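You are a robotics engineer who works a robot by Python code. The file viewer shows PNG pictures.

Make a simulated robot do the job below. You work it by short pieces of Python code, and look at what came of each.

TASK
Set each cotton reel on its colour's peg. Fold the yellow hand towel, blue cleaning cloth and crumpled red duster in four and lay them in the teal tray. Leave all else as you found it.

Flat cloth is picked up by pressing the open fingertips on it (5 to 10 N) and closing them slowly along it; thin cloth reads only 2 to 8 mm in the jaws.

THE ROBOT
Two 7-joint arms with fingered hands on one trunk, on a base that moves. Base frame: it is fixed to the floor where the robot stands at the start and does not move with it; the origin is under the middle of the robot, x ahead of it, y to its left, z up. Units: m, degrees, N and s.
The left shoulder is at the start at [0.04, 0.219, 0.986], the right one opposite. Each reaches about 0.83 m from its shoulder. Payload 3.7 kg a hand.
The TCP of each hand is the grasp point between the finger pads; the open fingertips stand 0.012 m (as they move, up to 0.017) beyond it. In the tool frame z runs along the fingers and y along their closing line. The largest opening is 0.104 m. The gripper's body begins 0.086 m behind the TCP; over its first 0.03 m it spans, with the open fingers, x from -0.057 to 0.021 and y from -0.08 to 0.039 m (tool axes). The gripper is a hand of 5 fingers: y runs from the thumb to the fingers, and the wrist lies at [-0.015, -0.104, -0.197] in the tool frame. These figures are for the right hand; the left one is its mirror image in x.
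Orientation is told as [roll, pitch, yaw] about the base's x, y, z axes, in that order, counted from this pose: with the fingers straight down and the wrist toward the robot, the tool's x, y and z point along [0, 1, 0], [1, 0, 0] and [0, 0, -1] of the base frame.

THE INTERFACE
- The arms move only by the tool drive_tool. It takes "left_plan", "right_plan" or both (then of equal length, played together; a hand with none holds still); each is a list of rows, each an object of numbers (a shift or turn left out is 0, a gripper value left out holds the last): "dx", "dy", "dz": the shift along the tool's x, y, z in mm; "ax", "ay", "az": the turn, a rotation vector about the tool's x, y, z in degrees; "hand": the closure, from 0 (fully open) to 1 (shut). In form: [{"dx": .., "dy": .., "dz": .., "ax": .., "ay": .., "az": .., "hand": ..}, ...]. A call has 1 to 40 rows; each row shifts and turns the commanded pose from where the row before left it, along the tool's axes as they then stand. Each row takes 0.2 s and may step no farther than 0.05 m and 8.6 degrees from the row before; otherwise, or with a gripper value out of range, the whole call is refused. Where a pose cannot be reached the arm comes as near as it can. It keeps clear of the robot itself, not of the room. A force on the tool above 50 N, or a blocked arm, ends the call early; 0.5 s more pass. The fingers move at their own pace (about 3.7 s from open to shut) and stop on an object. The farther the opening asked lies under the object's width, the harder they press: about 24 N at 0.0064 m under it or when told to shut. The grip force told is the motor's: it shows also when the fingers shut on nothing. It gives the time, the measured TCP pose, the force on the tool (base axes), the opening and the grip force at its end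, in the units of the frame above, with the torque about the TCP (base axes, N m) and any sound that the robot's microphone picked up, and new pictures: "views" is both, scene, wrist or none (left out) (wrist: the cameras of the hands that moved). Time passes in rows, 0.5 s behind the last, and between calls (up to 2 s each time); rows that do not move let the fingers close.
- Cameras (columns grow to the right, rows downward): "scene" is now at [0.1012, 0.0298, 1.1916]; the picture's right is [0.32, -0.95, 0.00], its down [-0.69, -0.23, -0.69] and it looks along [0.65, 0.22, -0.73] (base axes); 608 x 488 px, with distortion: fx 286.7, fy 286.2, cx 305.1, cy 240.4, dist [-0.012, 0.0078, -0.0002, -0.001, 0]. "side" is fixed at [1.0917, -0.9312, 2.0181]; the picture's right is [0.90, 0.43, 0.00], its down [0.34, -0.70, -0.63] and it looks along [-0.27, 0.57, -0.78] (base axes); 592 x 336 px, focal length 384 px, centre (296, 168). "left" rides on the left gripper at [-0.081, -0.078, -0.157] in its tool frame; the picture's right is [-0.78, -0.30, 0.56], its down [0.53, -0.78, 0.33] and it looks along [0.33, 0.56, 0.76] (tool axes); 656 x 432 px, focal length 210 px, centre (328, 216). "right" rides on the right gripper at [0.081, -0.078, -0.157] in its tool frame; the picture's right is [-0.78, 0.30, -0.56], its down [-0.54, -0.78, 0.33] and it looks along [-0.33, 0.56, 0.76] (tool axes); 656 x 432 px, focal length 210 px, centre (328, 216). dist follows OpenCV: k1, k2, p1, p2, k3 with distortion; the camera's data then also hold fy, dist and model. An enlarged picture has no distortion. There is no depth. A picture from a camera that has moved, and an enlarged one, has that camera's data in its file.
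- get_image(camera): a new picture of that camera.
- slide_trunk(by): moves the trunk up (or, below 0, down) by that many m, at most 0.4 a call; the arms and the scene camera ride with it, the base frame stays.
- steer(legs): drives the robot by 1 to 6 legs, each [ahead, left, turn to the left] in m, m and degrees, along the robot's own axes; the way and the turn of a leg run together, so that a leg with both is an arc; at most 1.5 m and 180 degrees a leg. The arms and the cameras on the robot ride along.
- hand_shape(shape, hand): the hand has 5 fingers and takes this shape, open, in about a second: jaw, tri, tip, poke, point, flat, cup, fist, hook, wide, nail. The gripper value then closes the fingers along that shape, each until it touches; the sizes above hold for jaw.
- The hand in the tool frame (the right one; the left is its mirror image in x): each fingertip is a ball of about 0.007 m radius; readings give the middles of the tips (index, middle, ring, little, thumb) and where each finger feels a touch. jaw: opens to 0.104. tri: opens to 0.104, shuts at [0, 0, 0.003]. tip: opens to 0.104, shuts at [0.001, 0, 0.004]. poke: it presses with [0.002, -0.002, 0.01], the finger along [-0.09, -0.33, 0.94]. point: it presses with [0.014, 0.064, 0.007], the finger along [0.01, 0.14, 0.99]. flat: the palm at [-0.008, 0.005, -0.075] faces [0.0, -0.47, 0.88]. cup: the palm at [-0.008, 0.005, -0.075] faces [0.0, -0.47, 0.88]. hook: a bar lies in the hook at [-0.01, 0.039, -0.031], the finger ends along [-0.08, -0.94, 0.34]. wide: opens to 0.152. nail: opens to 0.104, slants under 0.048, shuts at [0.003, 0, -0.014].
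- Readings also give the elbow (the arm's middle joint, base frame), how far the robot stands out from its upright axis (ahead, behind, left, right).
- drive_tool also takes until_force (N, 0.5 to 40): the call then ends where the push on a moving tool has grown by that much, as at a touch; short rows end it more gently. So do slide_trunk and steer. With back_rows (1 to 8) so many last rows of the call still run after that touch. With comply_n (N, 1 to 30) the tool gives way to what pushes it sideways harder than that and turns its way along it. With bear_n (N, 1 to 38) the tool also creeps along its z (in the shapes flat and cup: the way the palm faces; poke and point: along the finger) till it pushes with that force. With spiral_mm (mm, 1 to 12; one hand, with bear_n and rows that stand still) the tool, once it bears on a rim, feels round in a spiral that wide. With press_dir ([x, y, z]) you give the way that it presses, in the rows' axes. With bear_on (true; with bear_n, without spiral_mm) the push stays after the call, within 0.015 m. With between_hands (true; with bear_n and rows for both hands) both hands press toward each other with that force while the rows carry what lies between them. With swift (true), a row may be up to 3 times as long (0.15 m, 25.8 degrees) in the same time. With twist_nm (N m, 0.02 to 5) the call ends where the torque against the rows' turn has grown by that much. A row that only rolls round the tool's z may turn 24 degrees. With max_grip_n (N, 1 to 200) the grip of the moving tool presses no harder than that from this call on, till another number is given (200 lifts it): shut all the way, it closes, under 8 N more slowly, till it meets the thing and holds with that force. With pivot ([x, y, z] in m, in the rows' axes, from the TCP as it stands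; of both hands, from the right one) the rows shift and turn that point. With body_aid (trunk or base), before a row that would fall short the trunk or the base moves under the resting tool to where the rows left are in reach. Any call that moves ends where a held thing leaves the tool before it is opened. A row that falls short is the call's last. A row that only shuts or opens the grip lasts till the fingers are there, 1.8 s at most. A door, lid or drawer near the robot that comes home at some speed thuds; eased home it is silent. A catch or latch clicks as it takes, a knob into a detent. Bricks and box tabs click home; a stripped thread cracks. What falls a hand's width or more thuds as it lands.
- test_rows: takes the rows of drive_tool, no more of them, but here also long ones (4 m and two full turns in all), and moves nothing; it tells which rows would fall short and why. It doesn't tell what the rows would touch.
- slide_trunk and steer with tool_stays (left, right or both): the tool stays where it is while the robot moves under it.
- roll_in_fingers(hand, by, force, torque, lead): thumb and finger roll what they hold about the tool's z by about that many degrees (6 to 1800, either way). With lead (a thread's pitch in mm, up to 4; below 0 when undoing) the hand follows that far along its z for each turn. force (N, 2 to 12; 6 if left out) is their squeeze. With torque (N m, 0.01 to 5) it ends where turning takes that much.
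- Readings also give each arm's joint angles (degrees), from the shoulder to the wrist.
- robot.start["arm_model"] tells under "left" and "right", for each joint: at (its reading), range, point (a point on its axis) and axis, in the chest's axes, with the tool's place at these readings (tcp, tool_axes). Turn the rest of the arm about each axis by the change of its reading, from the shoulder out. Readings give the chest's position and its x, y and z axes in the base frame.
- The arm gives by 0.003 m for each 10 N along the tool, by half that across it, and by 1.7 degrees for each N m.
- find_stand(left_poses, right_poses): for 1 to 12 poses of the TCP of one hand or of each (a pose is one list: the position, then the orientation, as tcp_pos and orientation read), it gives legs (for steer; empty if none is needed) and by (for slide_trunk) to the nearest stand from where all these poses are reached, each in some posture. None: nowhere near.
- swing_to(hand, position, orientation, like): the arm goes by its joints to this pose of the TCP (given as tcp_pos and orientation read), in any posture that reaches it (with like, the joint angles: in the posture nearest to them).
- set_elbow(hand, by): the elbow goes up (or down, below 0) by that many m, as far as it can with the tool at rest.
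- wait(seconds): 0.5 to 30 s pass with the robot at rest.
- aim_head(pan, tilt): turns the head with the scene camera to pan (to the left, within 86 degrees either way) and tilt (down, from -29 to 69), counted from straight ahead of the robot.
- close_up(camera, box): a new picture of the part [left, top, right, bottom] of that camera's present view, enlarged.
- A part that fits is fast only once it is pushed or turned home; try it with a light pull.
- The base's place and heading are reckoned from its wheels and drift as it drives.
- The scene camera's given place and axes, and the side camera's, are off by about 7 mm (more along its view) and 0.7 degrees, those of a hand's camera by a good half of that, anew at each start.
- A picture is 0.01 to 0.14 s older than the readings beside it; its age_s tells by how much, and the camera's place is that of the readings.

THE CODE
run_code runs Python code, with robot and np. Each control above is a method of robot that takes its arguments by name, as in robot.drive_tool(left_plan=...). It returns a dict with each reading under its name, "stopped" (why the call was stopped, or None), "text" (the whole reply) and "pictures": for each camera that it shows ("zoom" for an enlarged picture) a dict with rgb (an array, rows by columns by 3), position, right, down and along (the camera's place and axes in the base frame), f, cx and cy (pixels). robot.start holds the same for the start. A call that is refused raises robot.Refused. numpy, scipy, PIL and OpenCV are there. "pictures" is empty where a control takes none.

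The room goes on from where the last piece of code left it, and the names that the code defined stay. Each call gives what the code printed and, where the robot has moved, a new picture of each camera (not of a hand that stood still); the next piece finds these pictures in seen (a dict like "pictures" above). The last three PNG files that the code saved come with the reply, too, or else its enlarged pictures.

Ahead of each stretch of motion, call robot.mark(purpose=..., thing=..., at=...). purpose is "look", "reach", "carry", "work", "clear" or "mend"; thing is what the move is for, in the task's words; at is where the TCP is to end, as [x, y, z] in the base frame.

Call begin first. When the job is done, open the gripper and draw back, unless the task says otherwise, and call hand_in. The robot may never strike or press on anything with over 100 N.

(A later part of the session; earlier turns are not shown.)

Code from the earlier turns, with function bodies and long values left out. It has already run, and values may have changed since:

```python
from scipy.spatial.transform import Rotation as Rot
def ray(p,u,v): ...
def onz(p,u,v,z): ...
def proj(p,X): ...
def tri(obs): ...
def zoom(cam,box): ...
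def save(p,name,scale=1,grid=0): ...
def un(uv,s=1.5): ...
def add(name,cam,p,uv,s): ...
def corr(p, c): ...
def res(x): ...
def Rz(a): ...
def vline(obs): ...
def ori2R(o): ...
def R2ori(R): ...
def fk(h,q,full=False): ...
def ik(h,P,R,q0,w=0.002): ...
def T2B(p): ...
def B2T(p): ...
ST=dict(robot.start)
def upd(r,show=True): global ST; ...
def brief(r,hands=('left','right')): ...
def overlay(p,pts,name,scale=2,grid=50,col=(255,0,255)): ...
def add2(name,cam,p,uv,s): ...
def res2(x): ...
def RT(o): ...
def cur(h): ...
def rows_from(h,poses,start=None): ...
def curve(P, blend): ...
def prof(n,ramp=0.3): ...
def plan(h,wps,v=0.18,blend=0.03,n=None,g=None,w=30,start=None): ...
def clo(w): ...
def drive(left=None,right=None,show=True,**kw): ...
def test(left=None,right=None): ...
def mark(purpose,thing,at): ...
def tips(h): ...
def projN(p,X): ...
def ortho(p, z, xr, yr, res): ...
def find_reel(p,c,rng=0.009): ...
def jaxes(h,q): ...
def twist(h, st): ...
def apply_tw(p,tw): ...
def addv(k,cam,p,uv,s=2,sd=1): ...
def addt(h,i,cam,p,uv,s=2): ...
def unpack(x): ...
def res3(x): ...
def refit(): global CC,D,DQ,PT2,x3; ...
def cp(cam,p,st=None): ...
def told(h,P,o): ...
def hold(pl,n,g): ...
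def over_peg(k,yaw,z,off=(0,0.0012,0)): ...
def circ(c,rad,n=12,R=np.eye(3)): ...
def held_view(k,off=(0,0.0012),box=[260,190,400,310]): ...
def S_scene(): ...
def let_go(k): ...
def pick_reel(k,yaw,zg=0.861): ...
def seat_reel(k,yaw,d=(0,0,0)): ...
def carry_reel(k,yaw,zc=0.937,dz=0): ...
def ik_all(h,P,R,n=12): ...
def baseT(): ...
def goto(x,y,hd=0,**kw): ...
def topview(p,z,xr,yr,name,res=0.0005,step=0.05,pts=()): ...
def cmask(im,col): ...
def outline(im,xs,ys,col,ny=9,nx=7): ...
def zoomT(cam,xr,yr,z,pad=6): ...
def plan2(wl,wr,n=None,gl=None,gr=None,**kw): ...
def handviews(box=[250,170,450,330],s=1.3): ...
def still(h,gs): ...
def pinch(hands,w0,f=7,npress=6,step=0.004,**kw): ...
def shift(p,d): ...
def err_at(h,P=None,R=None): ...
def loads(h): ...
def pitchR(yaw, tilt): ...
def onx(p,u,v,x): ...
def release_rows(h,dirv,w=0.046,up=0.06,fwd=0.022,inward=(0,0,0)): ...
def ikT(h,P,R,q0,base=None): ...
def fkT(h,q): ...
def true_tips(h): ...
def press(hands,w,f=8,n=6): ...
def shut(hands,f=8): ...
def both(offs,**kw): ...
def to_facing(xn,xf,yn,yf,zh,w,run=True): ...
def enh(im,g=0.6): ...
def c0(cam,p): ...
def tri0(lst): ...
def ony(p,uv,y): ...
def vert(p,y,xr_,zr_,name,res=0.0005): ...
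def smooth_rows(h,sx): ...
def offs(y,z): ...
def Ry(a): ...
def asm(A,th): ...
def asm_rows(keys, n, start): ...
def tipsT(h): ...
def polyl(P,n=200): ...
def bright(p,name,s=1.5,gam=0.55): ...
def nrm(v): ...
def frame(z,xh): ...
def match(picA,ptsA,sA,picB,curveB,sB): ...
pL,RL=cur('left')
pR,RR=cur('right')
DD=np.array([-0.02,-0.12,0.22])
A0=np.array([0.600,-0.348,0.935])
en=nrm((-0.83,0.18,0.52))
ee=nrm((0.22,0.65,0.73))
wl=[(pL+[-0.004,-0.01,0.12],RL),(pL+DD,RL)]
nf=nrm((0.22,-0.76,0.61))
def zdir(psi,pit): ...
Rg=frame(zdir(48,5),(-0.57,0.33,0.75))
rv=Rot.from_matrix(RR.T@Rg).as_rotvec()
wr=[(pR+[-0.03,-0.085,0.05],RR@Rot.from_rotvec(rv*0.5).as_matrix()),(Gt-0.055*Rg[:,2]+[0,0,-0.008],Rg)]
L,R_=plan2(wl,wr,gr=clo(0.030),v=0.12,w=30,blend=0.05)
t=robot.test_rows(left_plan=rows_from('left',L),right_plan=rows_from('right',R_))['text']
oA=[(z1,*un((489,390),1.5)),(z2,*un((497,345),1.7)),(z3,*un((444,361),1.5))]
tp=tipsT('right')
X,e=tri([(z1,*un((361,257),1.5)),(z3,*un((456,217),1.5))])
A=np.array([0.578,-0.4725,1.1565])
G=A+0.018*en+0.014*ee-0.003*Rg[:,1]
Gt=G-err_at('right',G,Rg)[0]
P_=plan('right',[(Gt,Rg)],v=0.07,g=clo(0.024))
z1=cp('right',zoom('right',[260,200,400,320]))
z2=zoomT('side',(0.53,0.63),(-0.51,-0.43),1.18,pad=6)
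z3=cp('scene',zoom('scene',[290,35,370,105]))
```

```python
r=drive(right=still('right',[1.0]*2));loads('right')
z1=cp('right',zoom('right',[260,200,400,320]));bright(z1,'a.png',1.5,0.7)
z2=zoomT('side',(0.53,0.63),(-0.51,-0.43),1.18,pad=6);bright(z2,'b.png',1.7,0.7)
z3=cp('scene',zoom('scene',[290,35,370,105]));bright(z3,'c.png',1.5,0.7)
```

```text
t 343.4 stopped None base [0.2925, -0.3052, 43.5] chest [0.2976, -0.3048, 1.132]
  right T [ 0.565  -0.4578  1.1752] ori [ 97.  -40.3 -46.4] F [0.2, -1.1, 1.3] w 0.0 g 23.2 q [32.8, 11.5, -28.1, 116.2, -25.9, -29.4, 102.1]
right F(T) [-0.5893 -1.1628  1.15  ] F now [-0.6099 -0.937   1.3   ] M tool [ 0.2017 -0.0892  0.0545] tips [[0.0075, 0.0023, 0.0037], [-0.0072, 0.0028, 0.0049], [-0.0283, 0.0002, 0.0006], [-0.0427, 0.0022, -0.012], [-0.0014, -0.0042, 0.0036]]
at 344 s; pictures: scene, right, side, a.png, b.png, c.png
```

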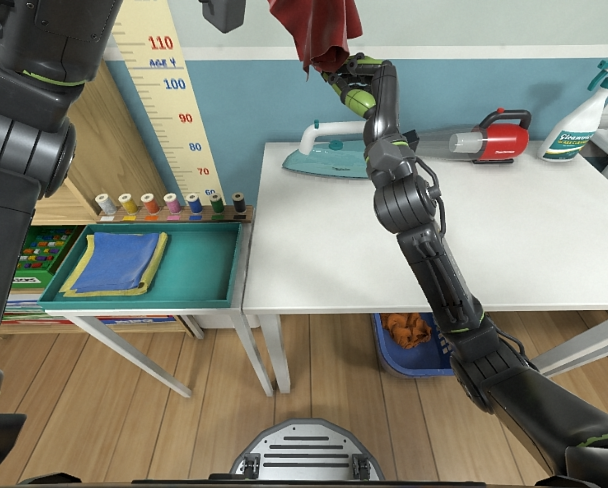

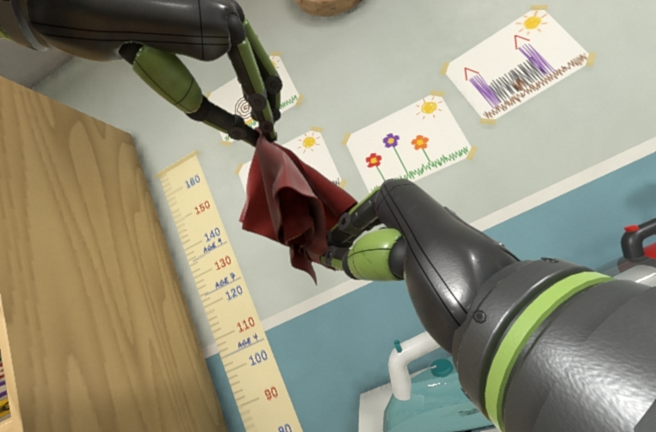

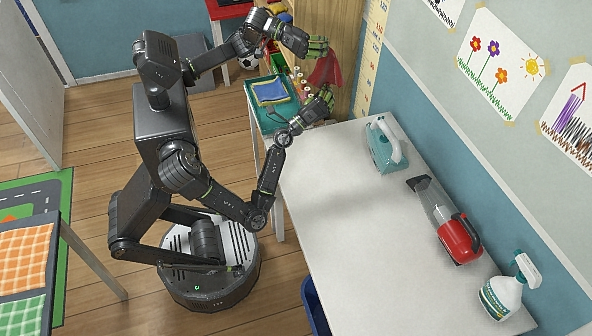

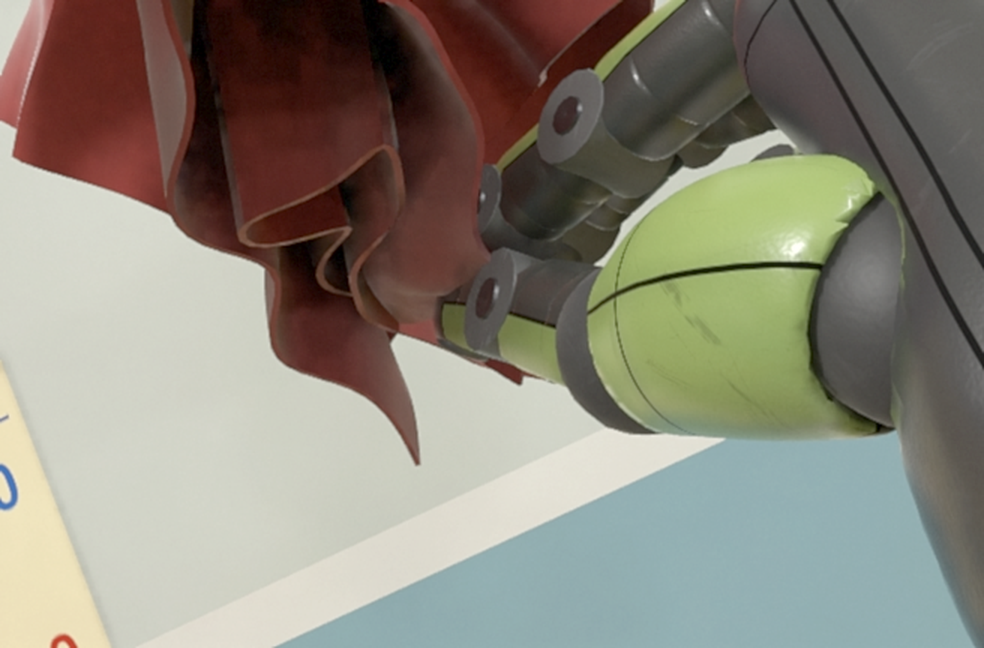

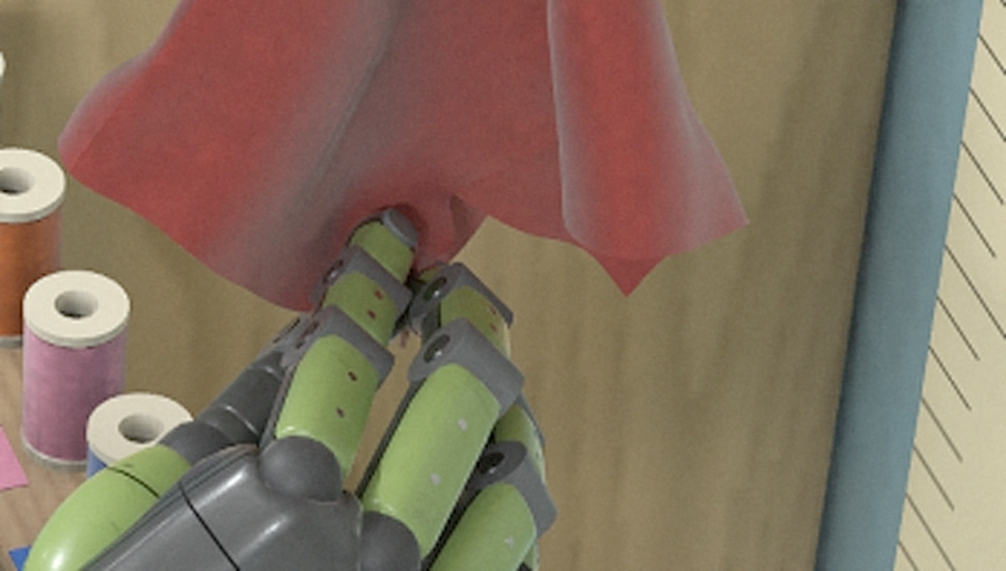

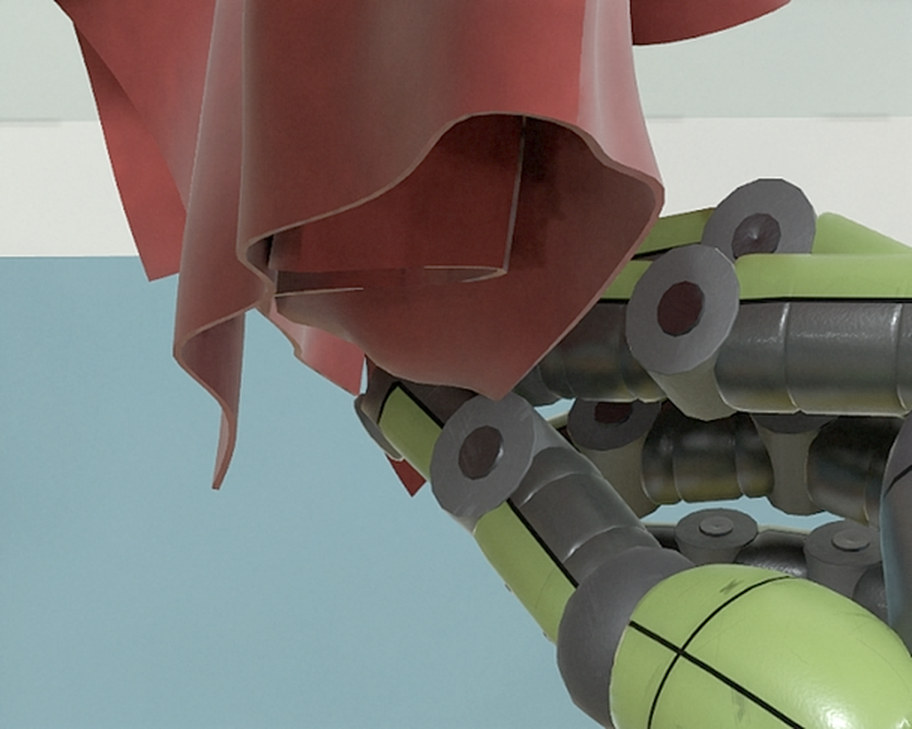

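```python
def Rx(a): return Rot.from_euler('x',a,degrees=True).as_matrix()
def joints(h,X,k=5):
    q=np.array(ST[h+'_joint angles'],float)
    for i,(P_,Q_,_) in enumerate(X):
        q,e,m_,el=ikT(h,P_,Q_,q)
        if i%k==0 or i==len(X)-1: print('  ',h,np.round(P_,3),np.round(q),round(m_),'elbow',np.round(el,3),'wr',np.round(P_+Q_@[0,-0.104,-0.197],3))
def maxrot(X): return round(max(np.degrees(Rot.from_matrix(a[1].T@b[1]).magnitude()) for a,b in zip(X[:-1],X[1:])),1)
def chk(L=None,R_=None):
    a={}
    if L is not None: a['left_plan']=rows_from('left',L)
    if R_ is not None: a['right_plan']=rows_from('right',R_)
    t=robot.test_rows(**a)['text'];print(len(L or R_),[maxrot(X) for X in (L,R_) if X],[l for l in t.split('\n') if 'fingertips' not in l]);return t.startswith('every row')
pL,RL=cur('left');pR,RR=cur('right')
Rh=Ry(-38)@RT(0);rv=Rot.from_matrix(RR.T@Rh).as_rotvec();print(np.degrees(np.linalg.norm(rv)))
wr=[([0.572,-0.545,1.19],RR@Rot.from_rotvec(rv*0.45).as_matrix()),([0.572,-0.585,1.235],Rh)]
wl=[([0.552,-0.452,1.275],RL),([0.555,-0.455,1.205],RL)]
L,R_=plan2(wl,wr,v=0.10,w=36,blend=0.04)
ok=chk(L,R_);print(np.round([np.linalg.norm(a[0]-b[0]) for a,b in zip(L,R_)],3));joints('right',R_);joints('left',L,8)
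```

```text
74.66271589622097
14 [np.float64(0.0), np.float64(6.9)] ['every row is in reach']
[0.141 0.136 0.129 0.122 0.118 0.114 0.112 0.111 0.113 0.117 0.122 0.128 0.132 0.134]
   right [ 0.565 -0.462  1.176] [ 34.  13. -28. 117. -23. -31.  99.] 27 elbow [ 0.233 -0.706  0.881] wr [ 0.378 -0.551  1.095]
   right [ 0.571 -0.529  1.19 ] [ 50.  31. -29. 124.   9. -59.  75.] 20 elbow [ 0.271 -0.801  0.967] wr [ 0.362 -0.609  1.187]
   right [ 0.572 -0.575  1.224] [102.  47. -71. 116.  39. -75.  73.] 28 elbow [ 0.269 -0.867  1.186] wr [ 0.364 -0.598  1.299]
   right [ 0.572 -0.585  1.235] [112.  45. -79. 111.  46. -78.  67.] 33 elbow [ 0.267 -0.856  1.226] wr [ 0.369 -0.585  1.326]
   left [ 0.55  -0.453  1.316] [107.  22. -61.  97.  62. -65. -35.] 45 elbow [ 0.331 -0.105  1.231] wr [ 0.363 -0.349  1.377]
   left [ 0.553 -0.453  1.241] [102.  27. -68. 107.  53. -59. -27.] 37 elbow [ 0.331 -0.082  1.2  ] wr [ 0.366 -0.349  1.302]
   left [ 0.555 -0.455  1.205] [ 97.  28. -69. 110.  47. -58. -24.] 34 elbow [ 0.334 -0.079  1.175] wr [ 0.368 -0.351  1.266]
at 347 s; pictures: scene, side
```

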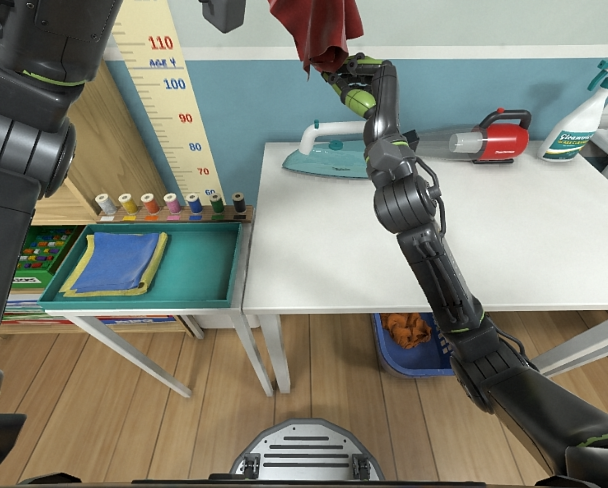

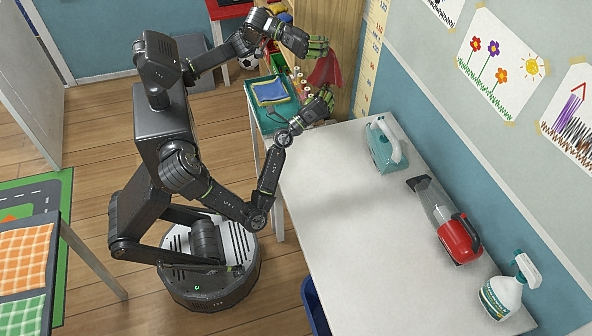

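```python
mark('mend','crumpled red duster',R_[-1][0])
r=drive(L,R_)
z1=cp('right',zoom('right',[200,170,420,350]));bright(z1,'a.png',1.5,0.7)
z2=zoomT('side',(0.50,0.66),(-0.64,-0.42),1.18,pad=14);bright(z2,'b.png',1.7,0.7)
```

```text
t 350.5 stopped None base [0.2925, -0.3052, 43.5] chest [0.2982, -0.305, 1.1322]
  left T [ 0.5549 -0.4533  1.205 ] ori [ 71.9  -0.  -90.1] F [0.0, -0.1, 0.5] w 0.0 g 23.9 q [82.6, 19.9, -51.2, 109.9, 42.6, -70.0, -37.1]
  right T [ 0.5721 -0.5857  1.2342] ori [  0.2 -37.8  -0.3] F [-0.5, 0.1, -0.2] w 0.0 g 24.3 q [89.4, 36.2, -48.8, 111.1, 34.4, -92.0, 51.3]
at 351 s; pictures: scene, right, left, side, a.png, b.png
```

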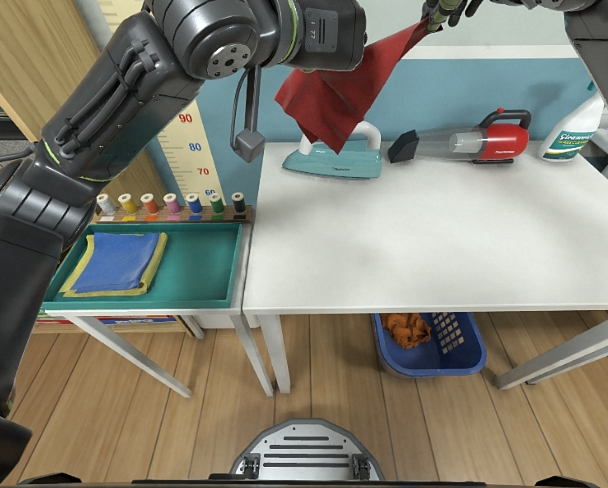

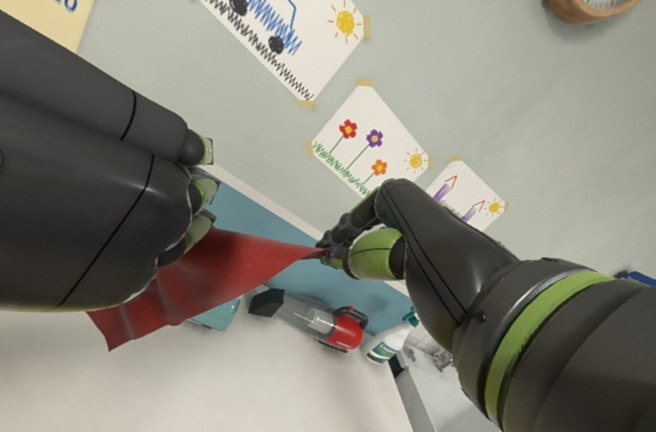

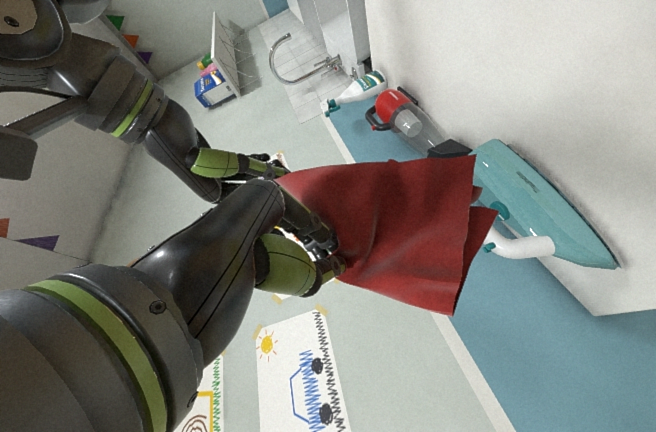

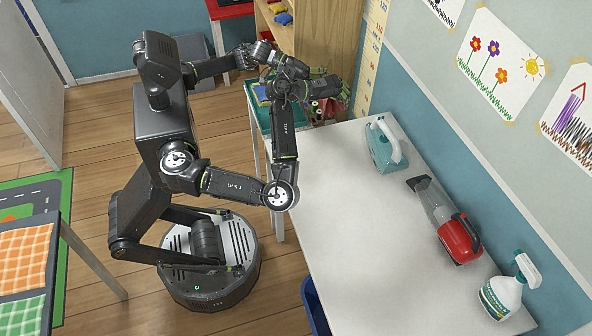

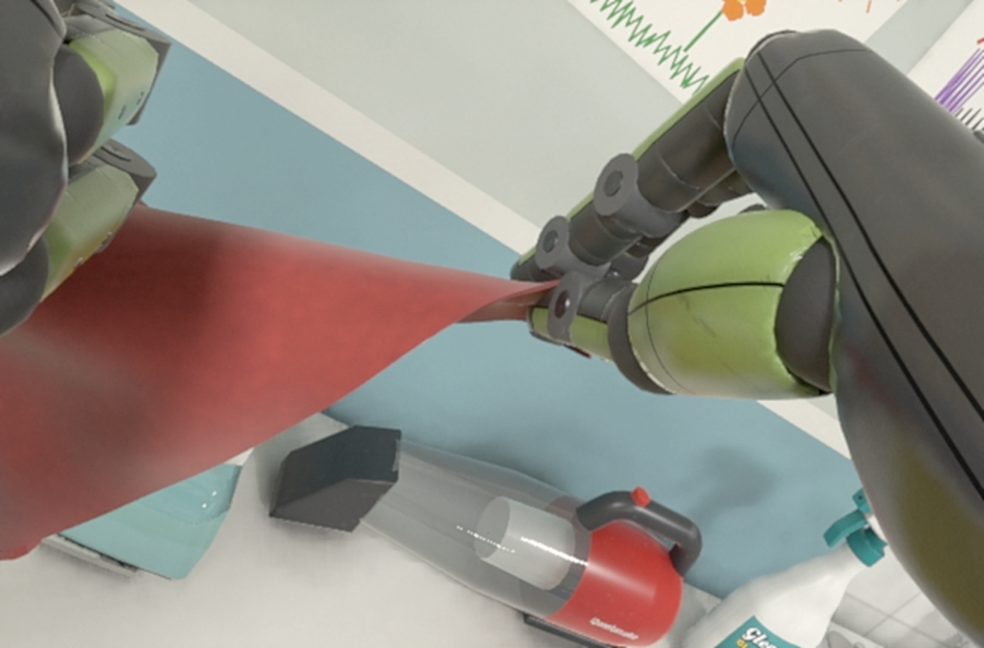

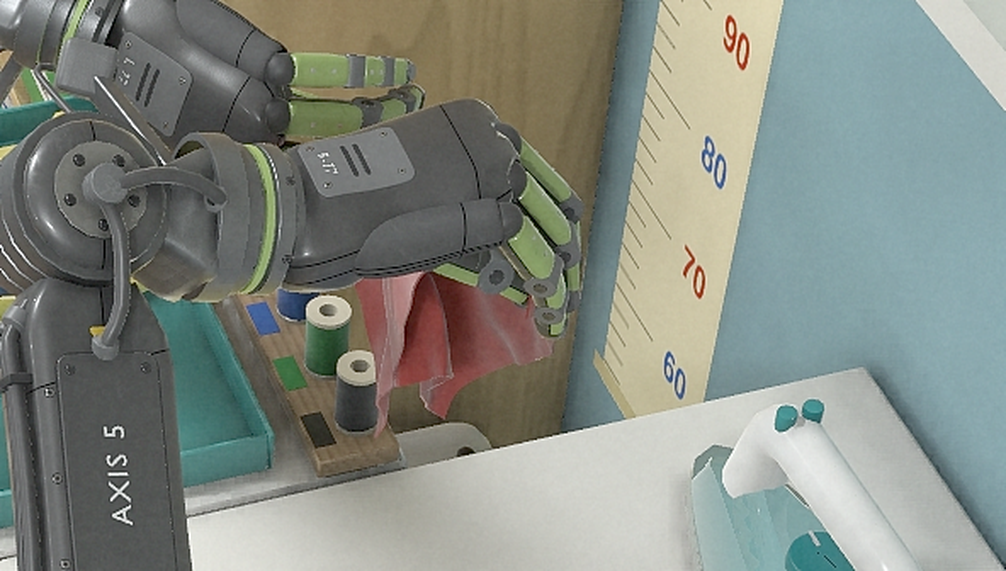

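```python
pL,RL=cur('left');g=clo(0.035)
seq=[(pL,RL,g),(pL,RL,g),(pL-0.003*RL[:,2],RL,g)]+[(pL-0.003*RL[:,2]+s*(-0.04*RL[:,2]+np.array([0,0.06,-0.02])),RL,g) for s in prof(6)]
if chk(seq):
    r=drive(left=seq)
    z3=cp('scene',zoom('scene',[330,0,530,250]));bright(z3,'a.png',1.8,0.7)
    z2=zoomT('side',(0.46,0.70),(-0.68,-0.50),1.02,pad=28);bright(z2,'b.png',1.7,0.7)
```

```text
9 [np.float64(0.0)] ['every row is in reach']
t 354.1 stopped None base [0.2925, -0.3052, 43.5] chest [0.2977, -0.3048, 1.1322]
  left T [ 0.5134 -0.3927  1.1984] ori [ 72.    0.1 -90.1] F [-0.6, 0.4, 0.3] w 0.0356 g 0.1 q [79.4, 31.0, -46.1, 123.0, 48.4, -72.7, -35.8]
at 355 s; pictures: scene, left, side, a.png, b.png
```

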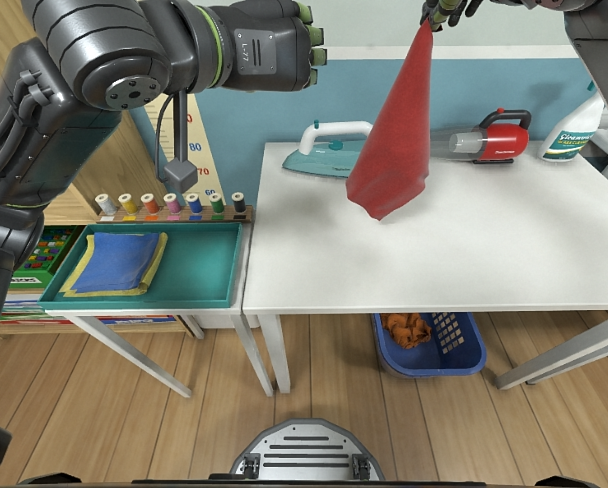

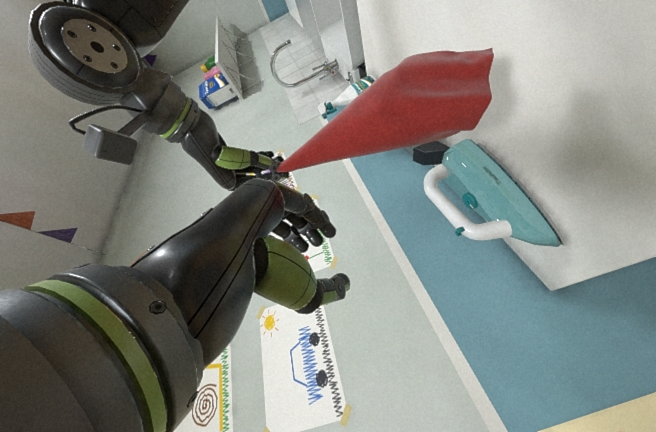

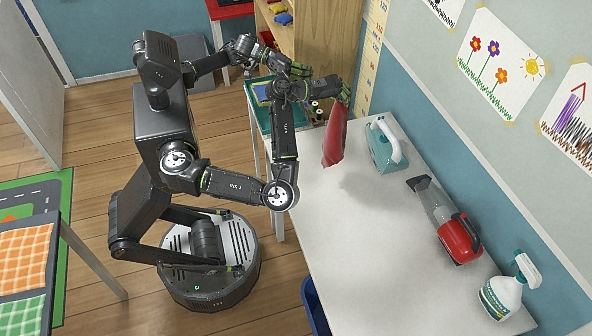

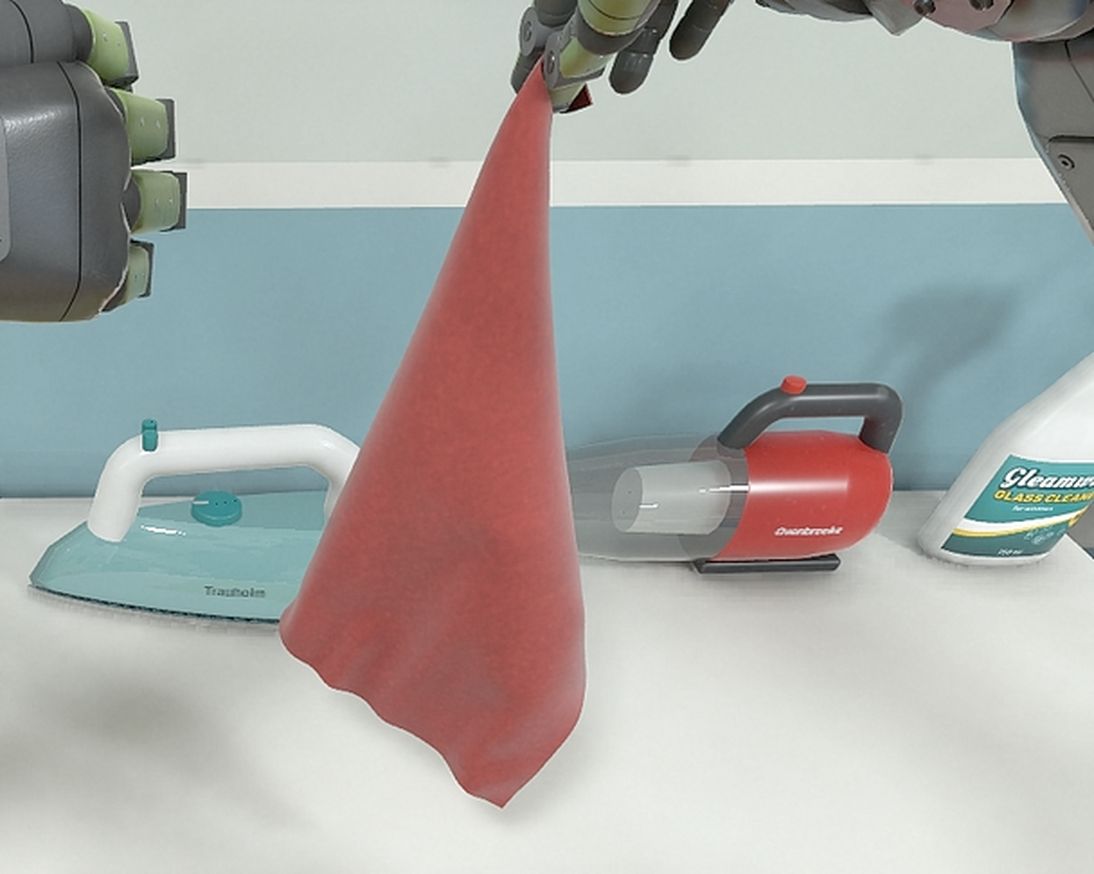

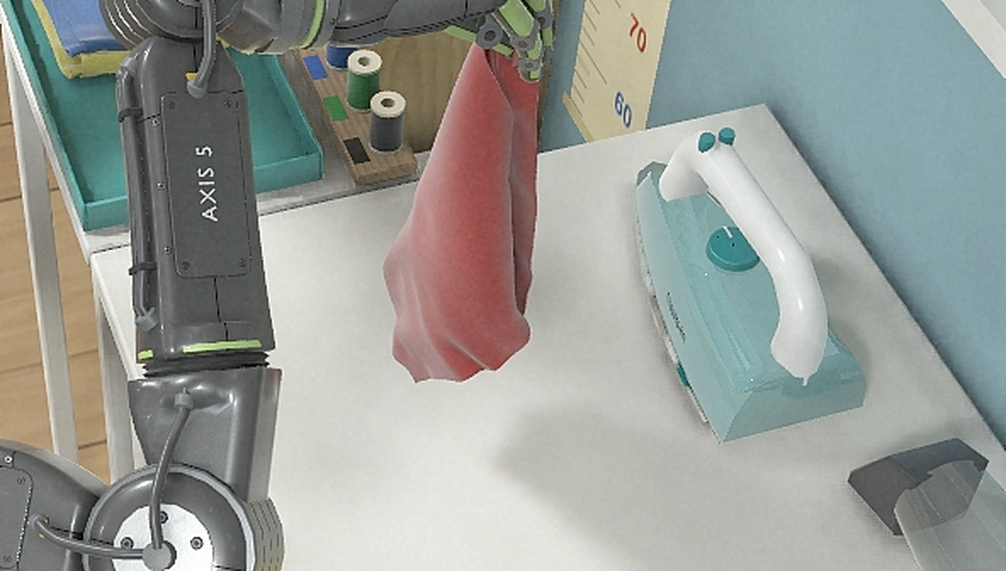

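```python
z2=cp('side',zoom('side',[312,98,362,172]));bright(z2,'a.png',2.0,0.8)
z1=cp('right',robot.get_image(camera='right')['pictures']['right']);bright(z1,'b.png',1.6,0.7)
z5=cp('left',zoom('left',[360,30,520,160]));bright(z5,'c.png',1.5,0.7)
```

```text
at 358 s; pictures: a.png, b.png, c.png
```

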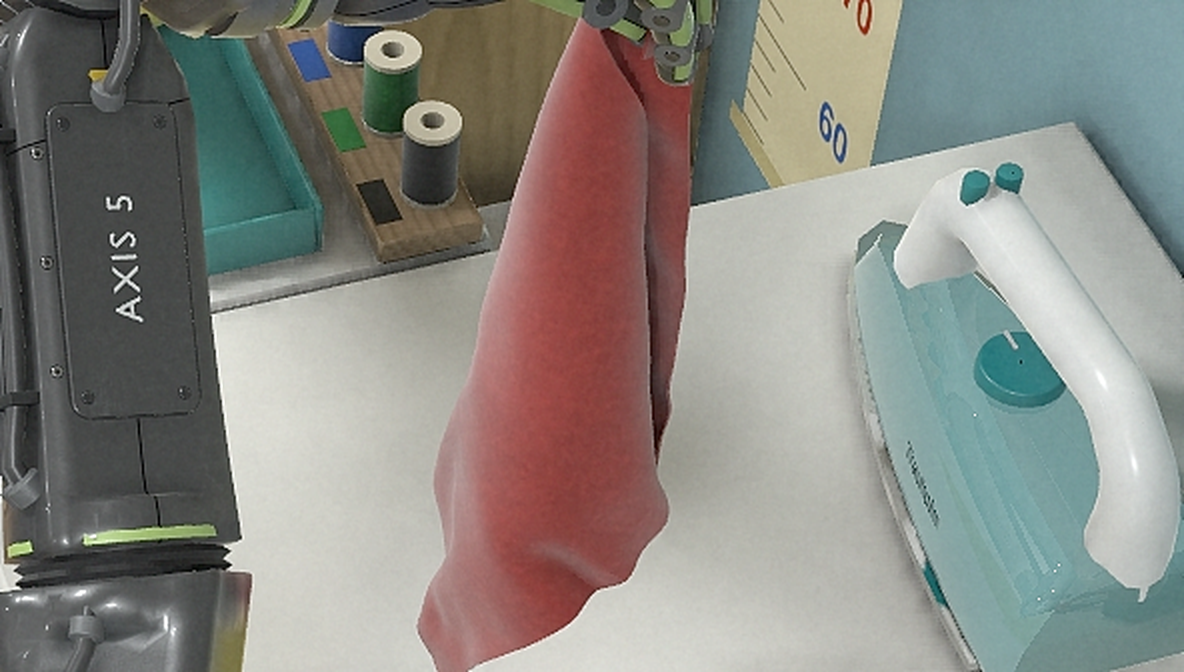

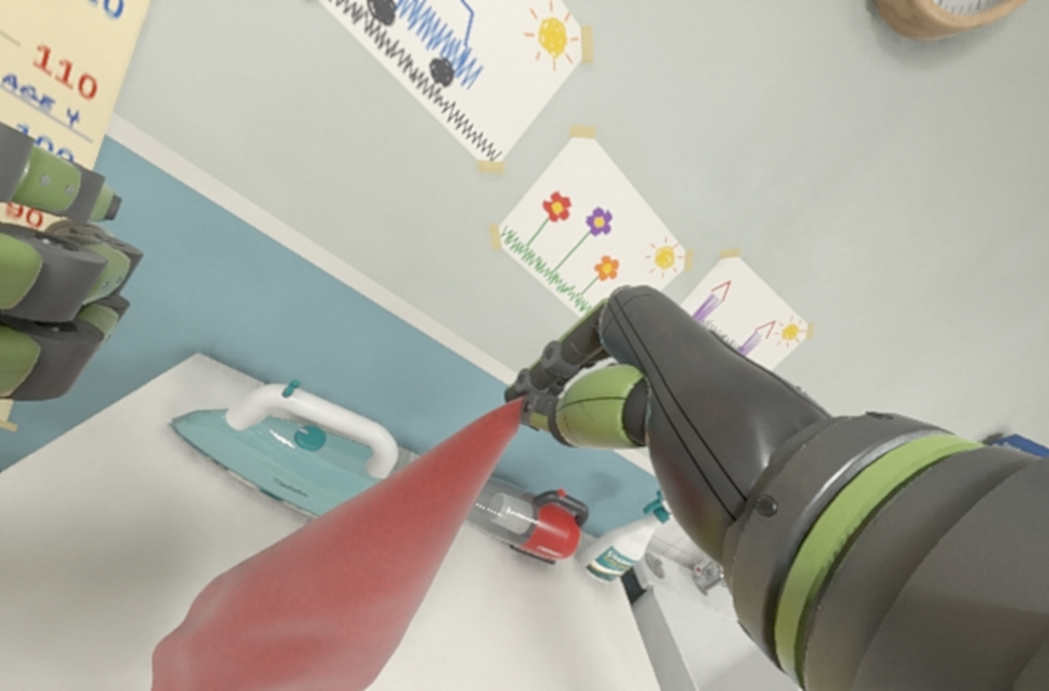

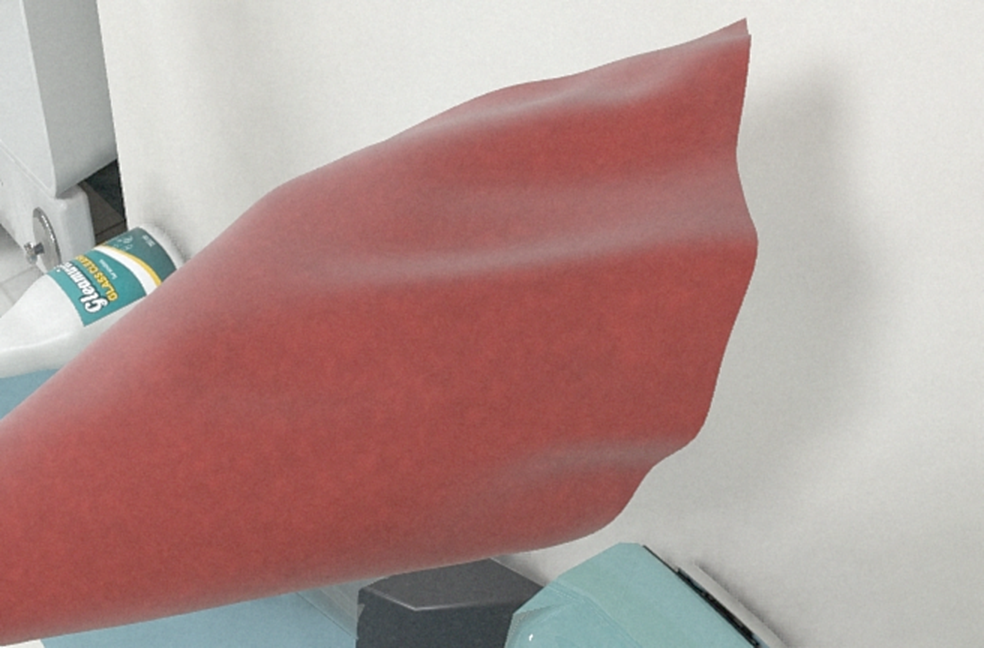

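```python
pR,RR=cur('right')
P_=plan('right',[([0.565,-0.575,1.24],Rz(50)@Rh),([0.555,-0.565,1.245],Rz(100)@Rh)],w=38)
if chk(None,P_):
    joints('right',P_,8)
    mark('mend','crumpled red duster',P_[-1][0])
    r=drive(right=P_)
```

```text
18 [np.float64(7.2)] ['every row is in reach']
   right [ 0.572 -0.585  1.234] [107.  44. -72. 111.  45. -80.  63.] 33 elbow [ 0.275 -0.856  1.206] wr [ 0.369 -0.59   1.326]
   right [ 0.564 -0.575  1.24 ] [ 85.  46. -42.  92.  95. -60.  -6.] 52 elbow [ 0.276 -0.867  1.126] wr [ 0.434 -0.731  1.331]
   right [ 0.555 -0.565  1.245] [  99.   20.  -37.   28.  123. -106.  -61.] 9 elbow [ 0.343 -0.743  1.196] wr [ 0.585 -0.766  1.336]
   right [ 0.555 -0.565  1.245] [ 101.   18.  -36.   23.  121. -109.  -64.] 6 elbow [ 0.344 -0.733  1.206] wr [ 0.59  -0.765  1.336]
t 363.5 stopped None base [0.2925, -0.3052, 43.5] chest [0.2982, -0.3046, 1.1327]
  right T [ 0.5555 -0.5649  1.2453] ori [ -0.4 -37.8 100.2] F [0.0, 0.0, 0.6] w 0.0 g 24.4 q [100.5, 17.1, -31.3, 23.5, 116.3, -110.2, -63.2]
at 364 s; pictures: scene, right, side
```

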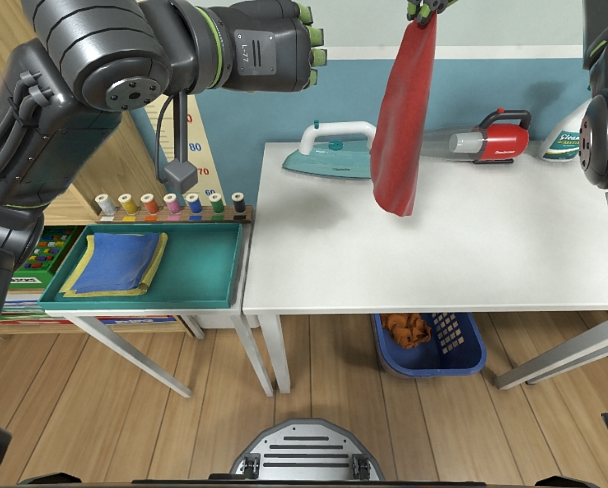

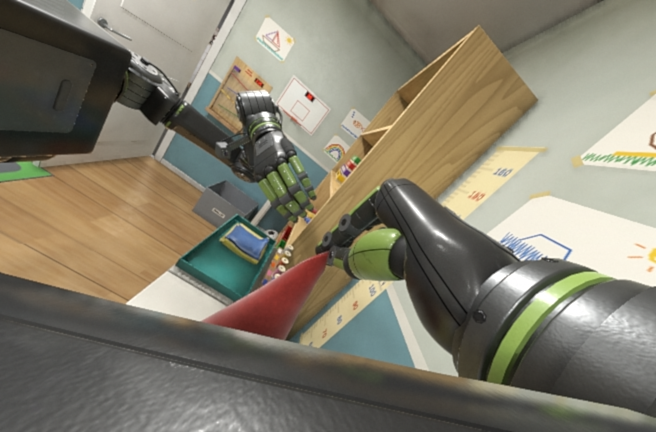

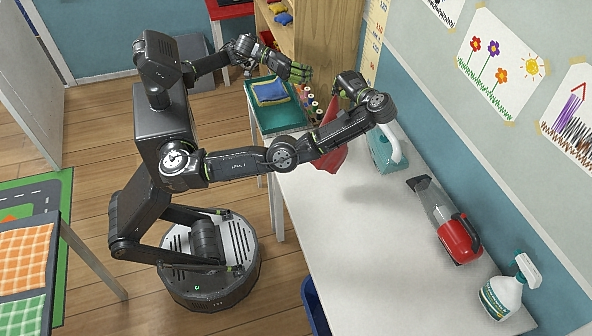

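```python
def zoomB(cam,c,r=0.1,pad=4):
    full=robot.get_image(camera=cam)['pictures'][cam];p=cp(cam,full);Hh,Ww=full['rgb'].shape[:2]
    c=np.array(c,float);r=np.ones(3)*r
    uv=np.array([proj(p,T2B(c+r*[i,j,k])) for i in (-1,1) for j in (-1,1) for k in (-1,1)])
    box=[max(0,int(uv[:,0].min())-pad),max(0,int(uv[:,1].min())-pad),min(Ww,int(uv[:,0].max())+pad),min(Hh,int(uv[:,1].max())+pad)]
    return cp(cam,zoom(cam,box))
c=(0.555,-0.565,1.0)
z3=zoomB('scene',c,(0.06,0.07,0.13));bright(z3,'a.png',1.6,0.7)
z5=zoomB('left',c,(0.05,0.05,0.13));bright(z5,'b.png',1.6,0.7)
z2=zoomB('side',c,(0.08,0.08,0.13));bright(z2,'c.png',1.7,0.7)
```

```text
at 364 s; pictures: a.png, b.png, c.png
```

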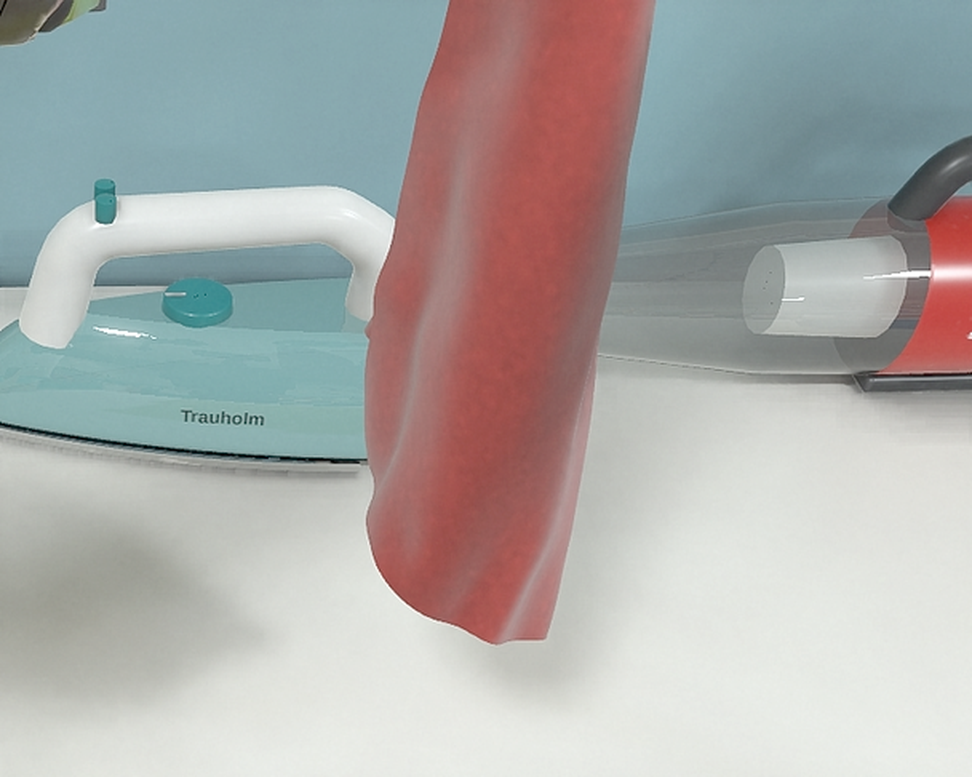

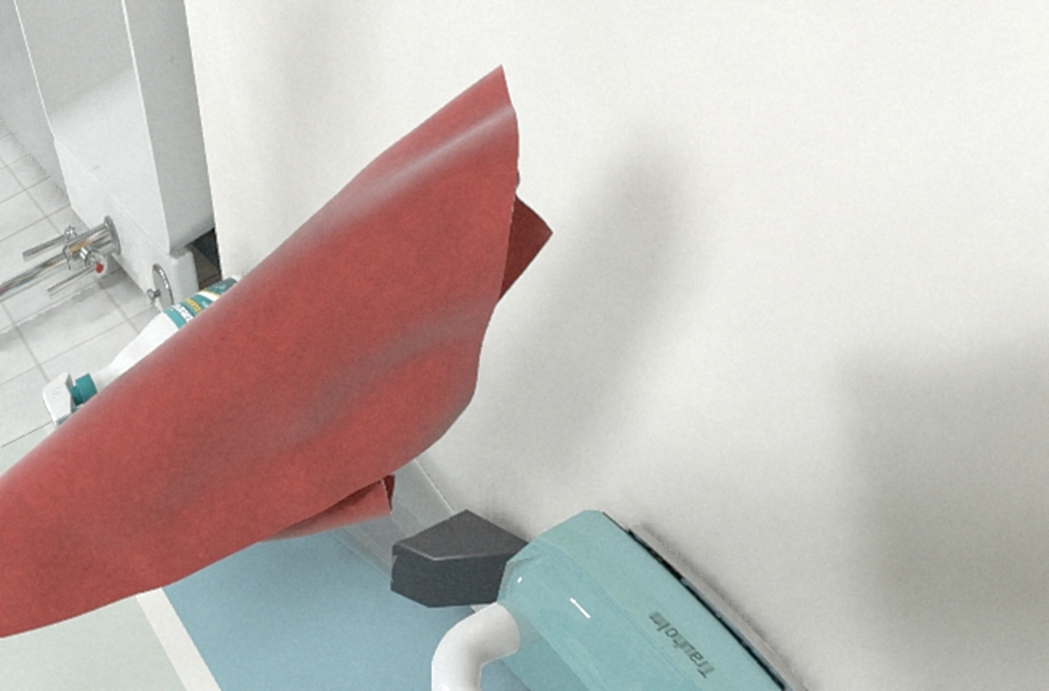

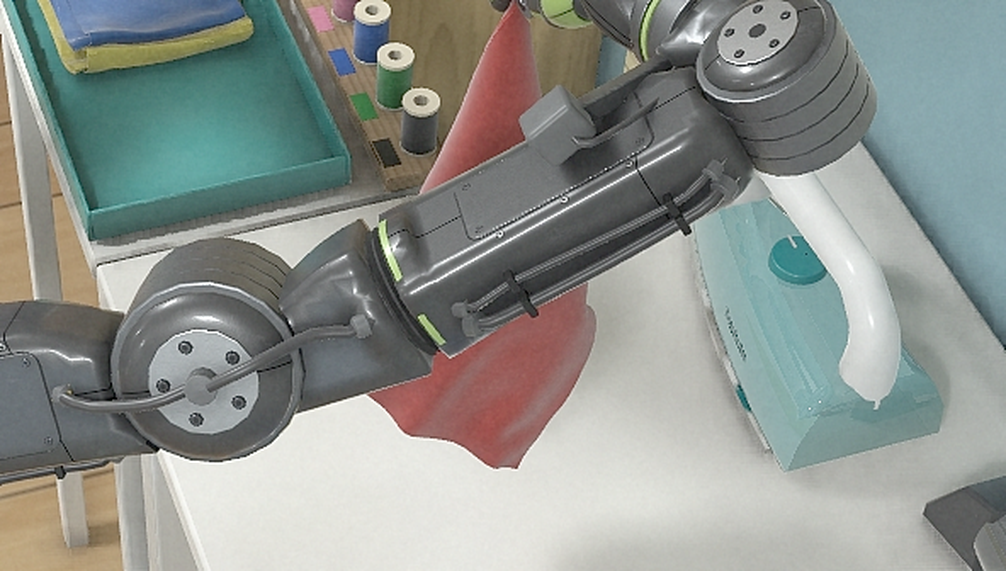

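```python
Rn=Rz(-12)@Ry(-70)@RT(90)
P_=plan('right',[([0.615,-0.555,1.25],Rn)],w=36)
if chk(None,P_):
    joints('right',P_,6)
    mark('mend','crumpled red duster',P_[-1][0])
    r=drive(right=P_)
    c=(0.615,-0.555,1.0)
    z3=zoomB('scene',c,(0.06,0.08,0.13));bright(z3,'a.png',1.6,0.7)
    z5=zoomB('left',c,(0.05,0.05,0.13));bright(z5,'b.png',1.6,0.7)
    z2=zoomB('side',c,(0.08,0.08,0.13));bright(z2,'c.png',1.7,0.7)
```

```text
16 [np.float64(7.1)] ['every row is in reach']
   right [ 0.557 -0.565  1.245] [ 100.   19.  -37.   27.  121. -108.  -63.] 7 elbow [ 0.344 -0.739  1.203] wr [ 0.587 -0.764  1.34 ]
   right [ 0.58  -0.561  1.247] [ 98.  33. -48.  65. 111. -81. -61.] 34 elbow [ 0.316 -0.809  1.183] wr [ 0.501 -0.725  1.375]
   right [ 0.609 -0.556  1.25 ] [100.  41. -62.  96.  73. -60. -44.] 48 elbow [ 0.293 -0.842  1.185] wr [ 0.421 -0.639  1.337]
   right [ 0.615 -0.555  1.25 ] [ 99.  41. -64. 101.  60. -59. -38.] 43 elbow [ 0.295 -0.84   1.181] wr [ 0.412 -0.618  1.317]
t 368.8 stopped None base [0.2925, -0.3052, 43.5] chest [0.2978, -0.3047, 1.1322]
  right T [ 0.614  -0.5543  1.2498] ori [-69.7   0.   78.1] F [-0.3, -0.8, -0.2] w 0.0 g 24.4 q [89.4, 35.4, -48.7, 100.5, 55.4, -67.9, -44.9]
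at 370 s; pictures: scene, right, side, a.png, b.png, c.png
```

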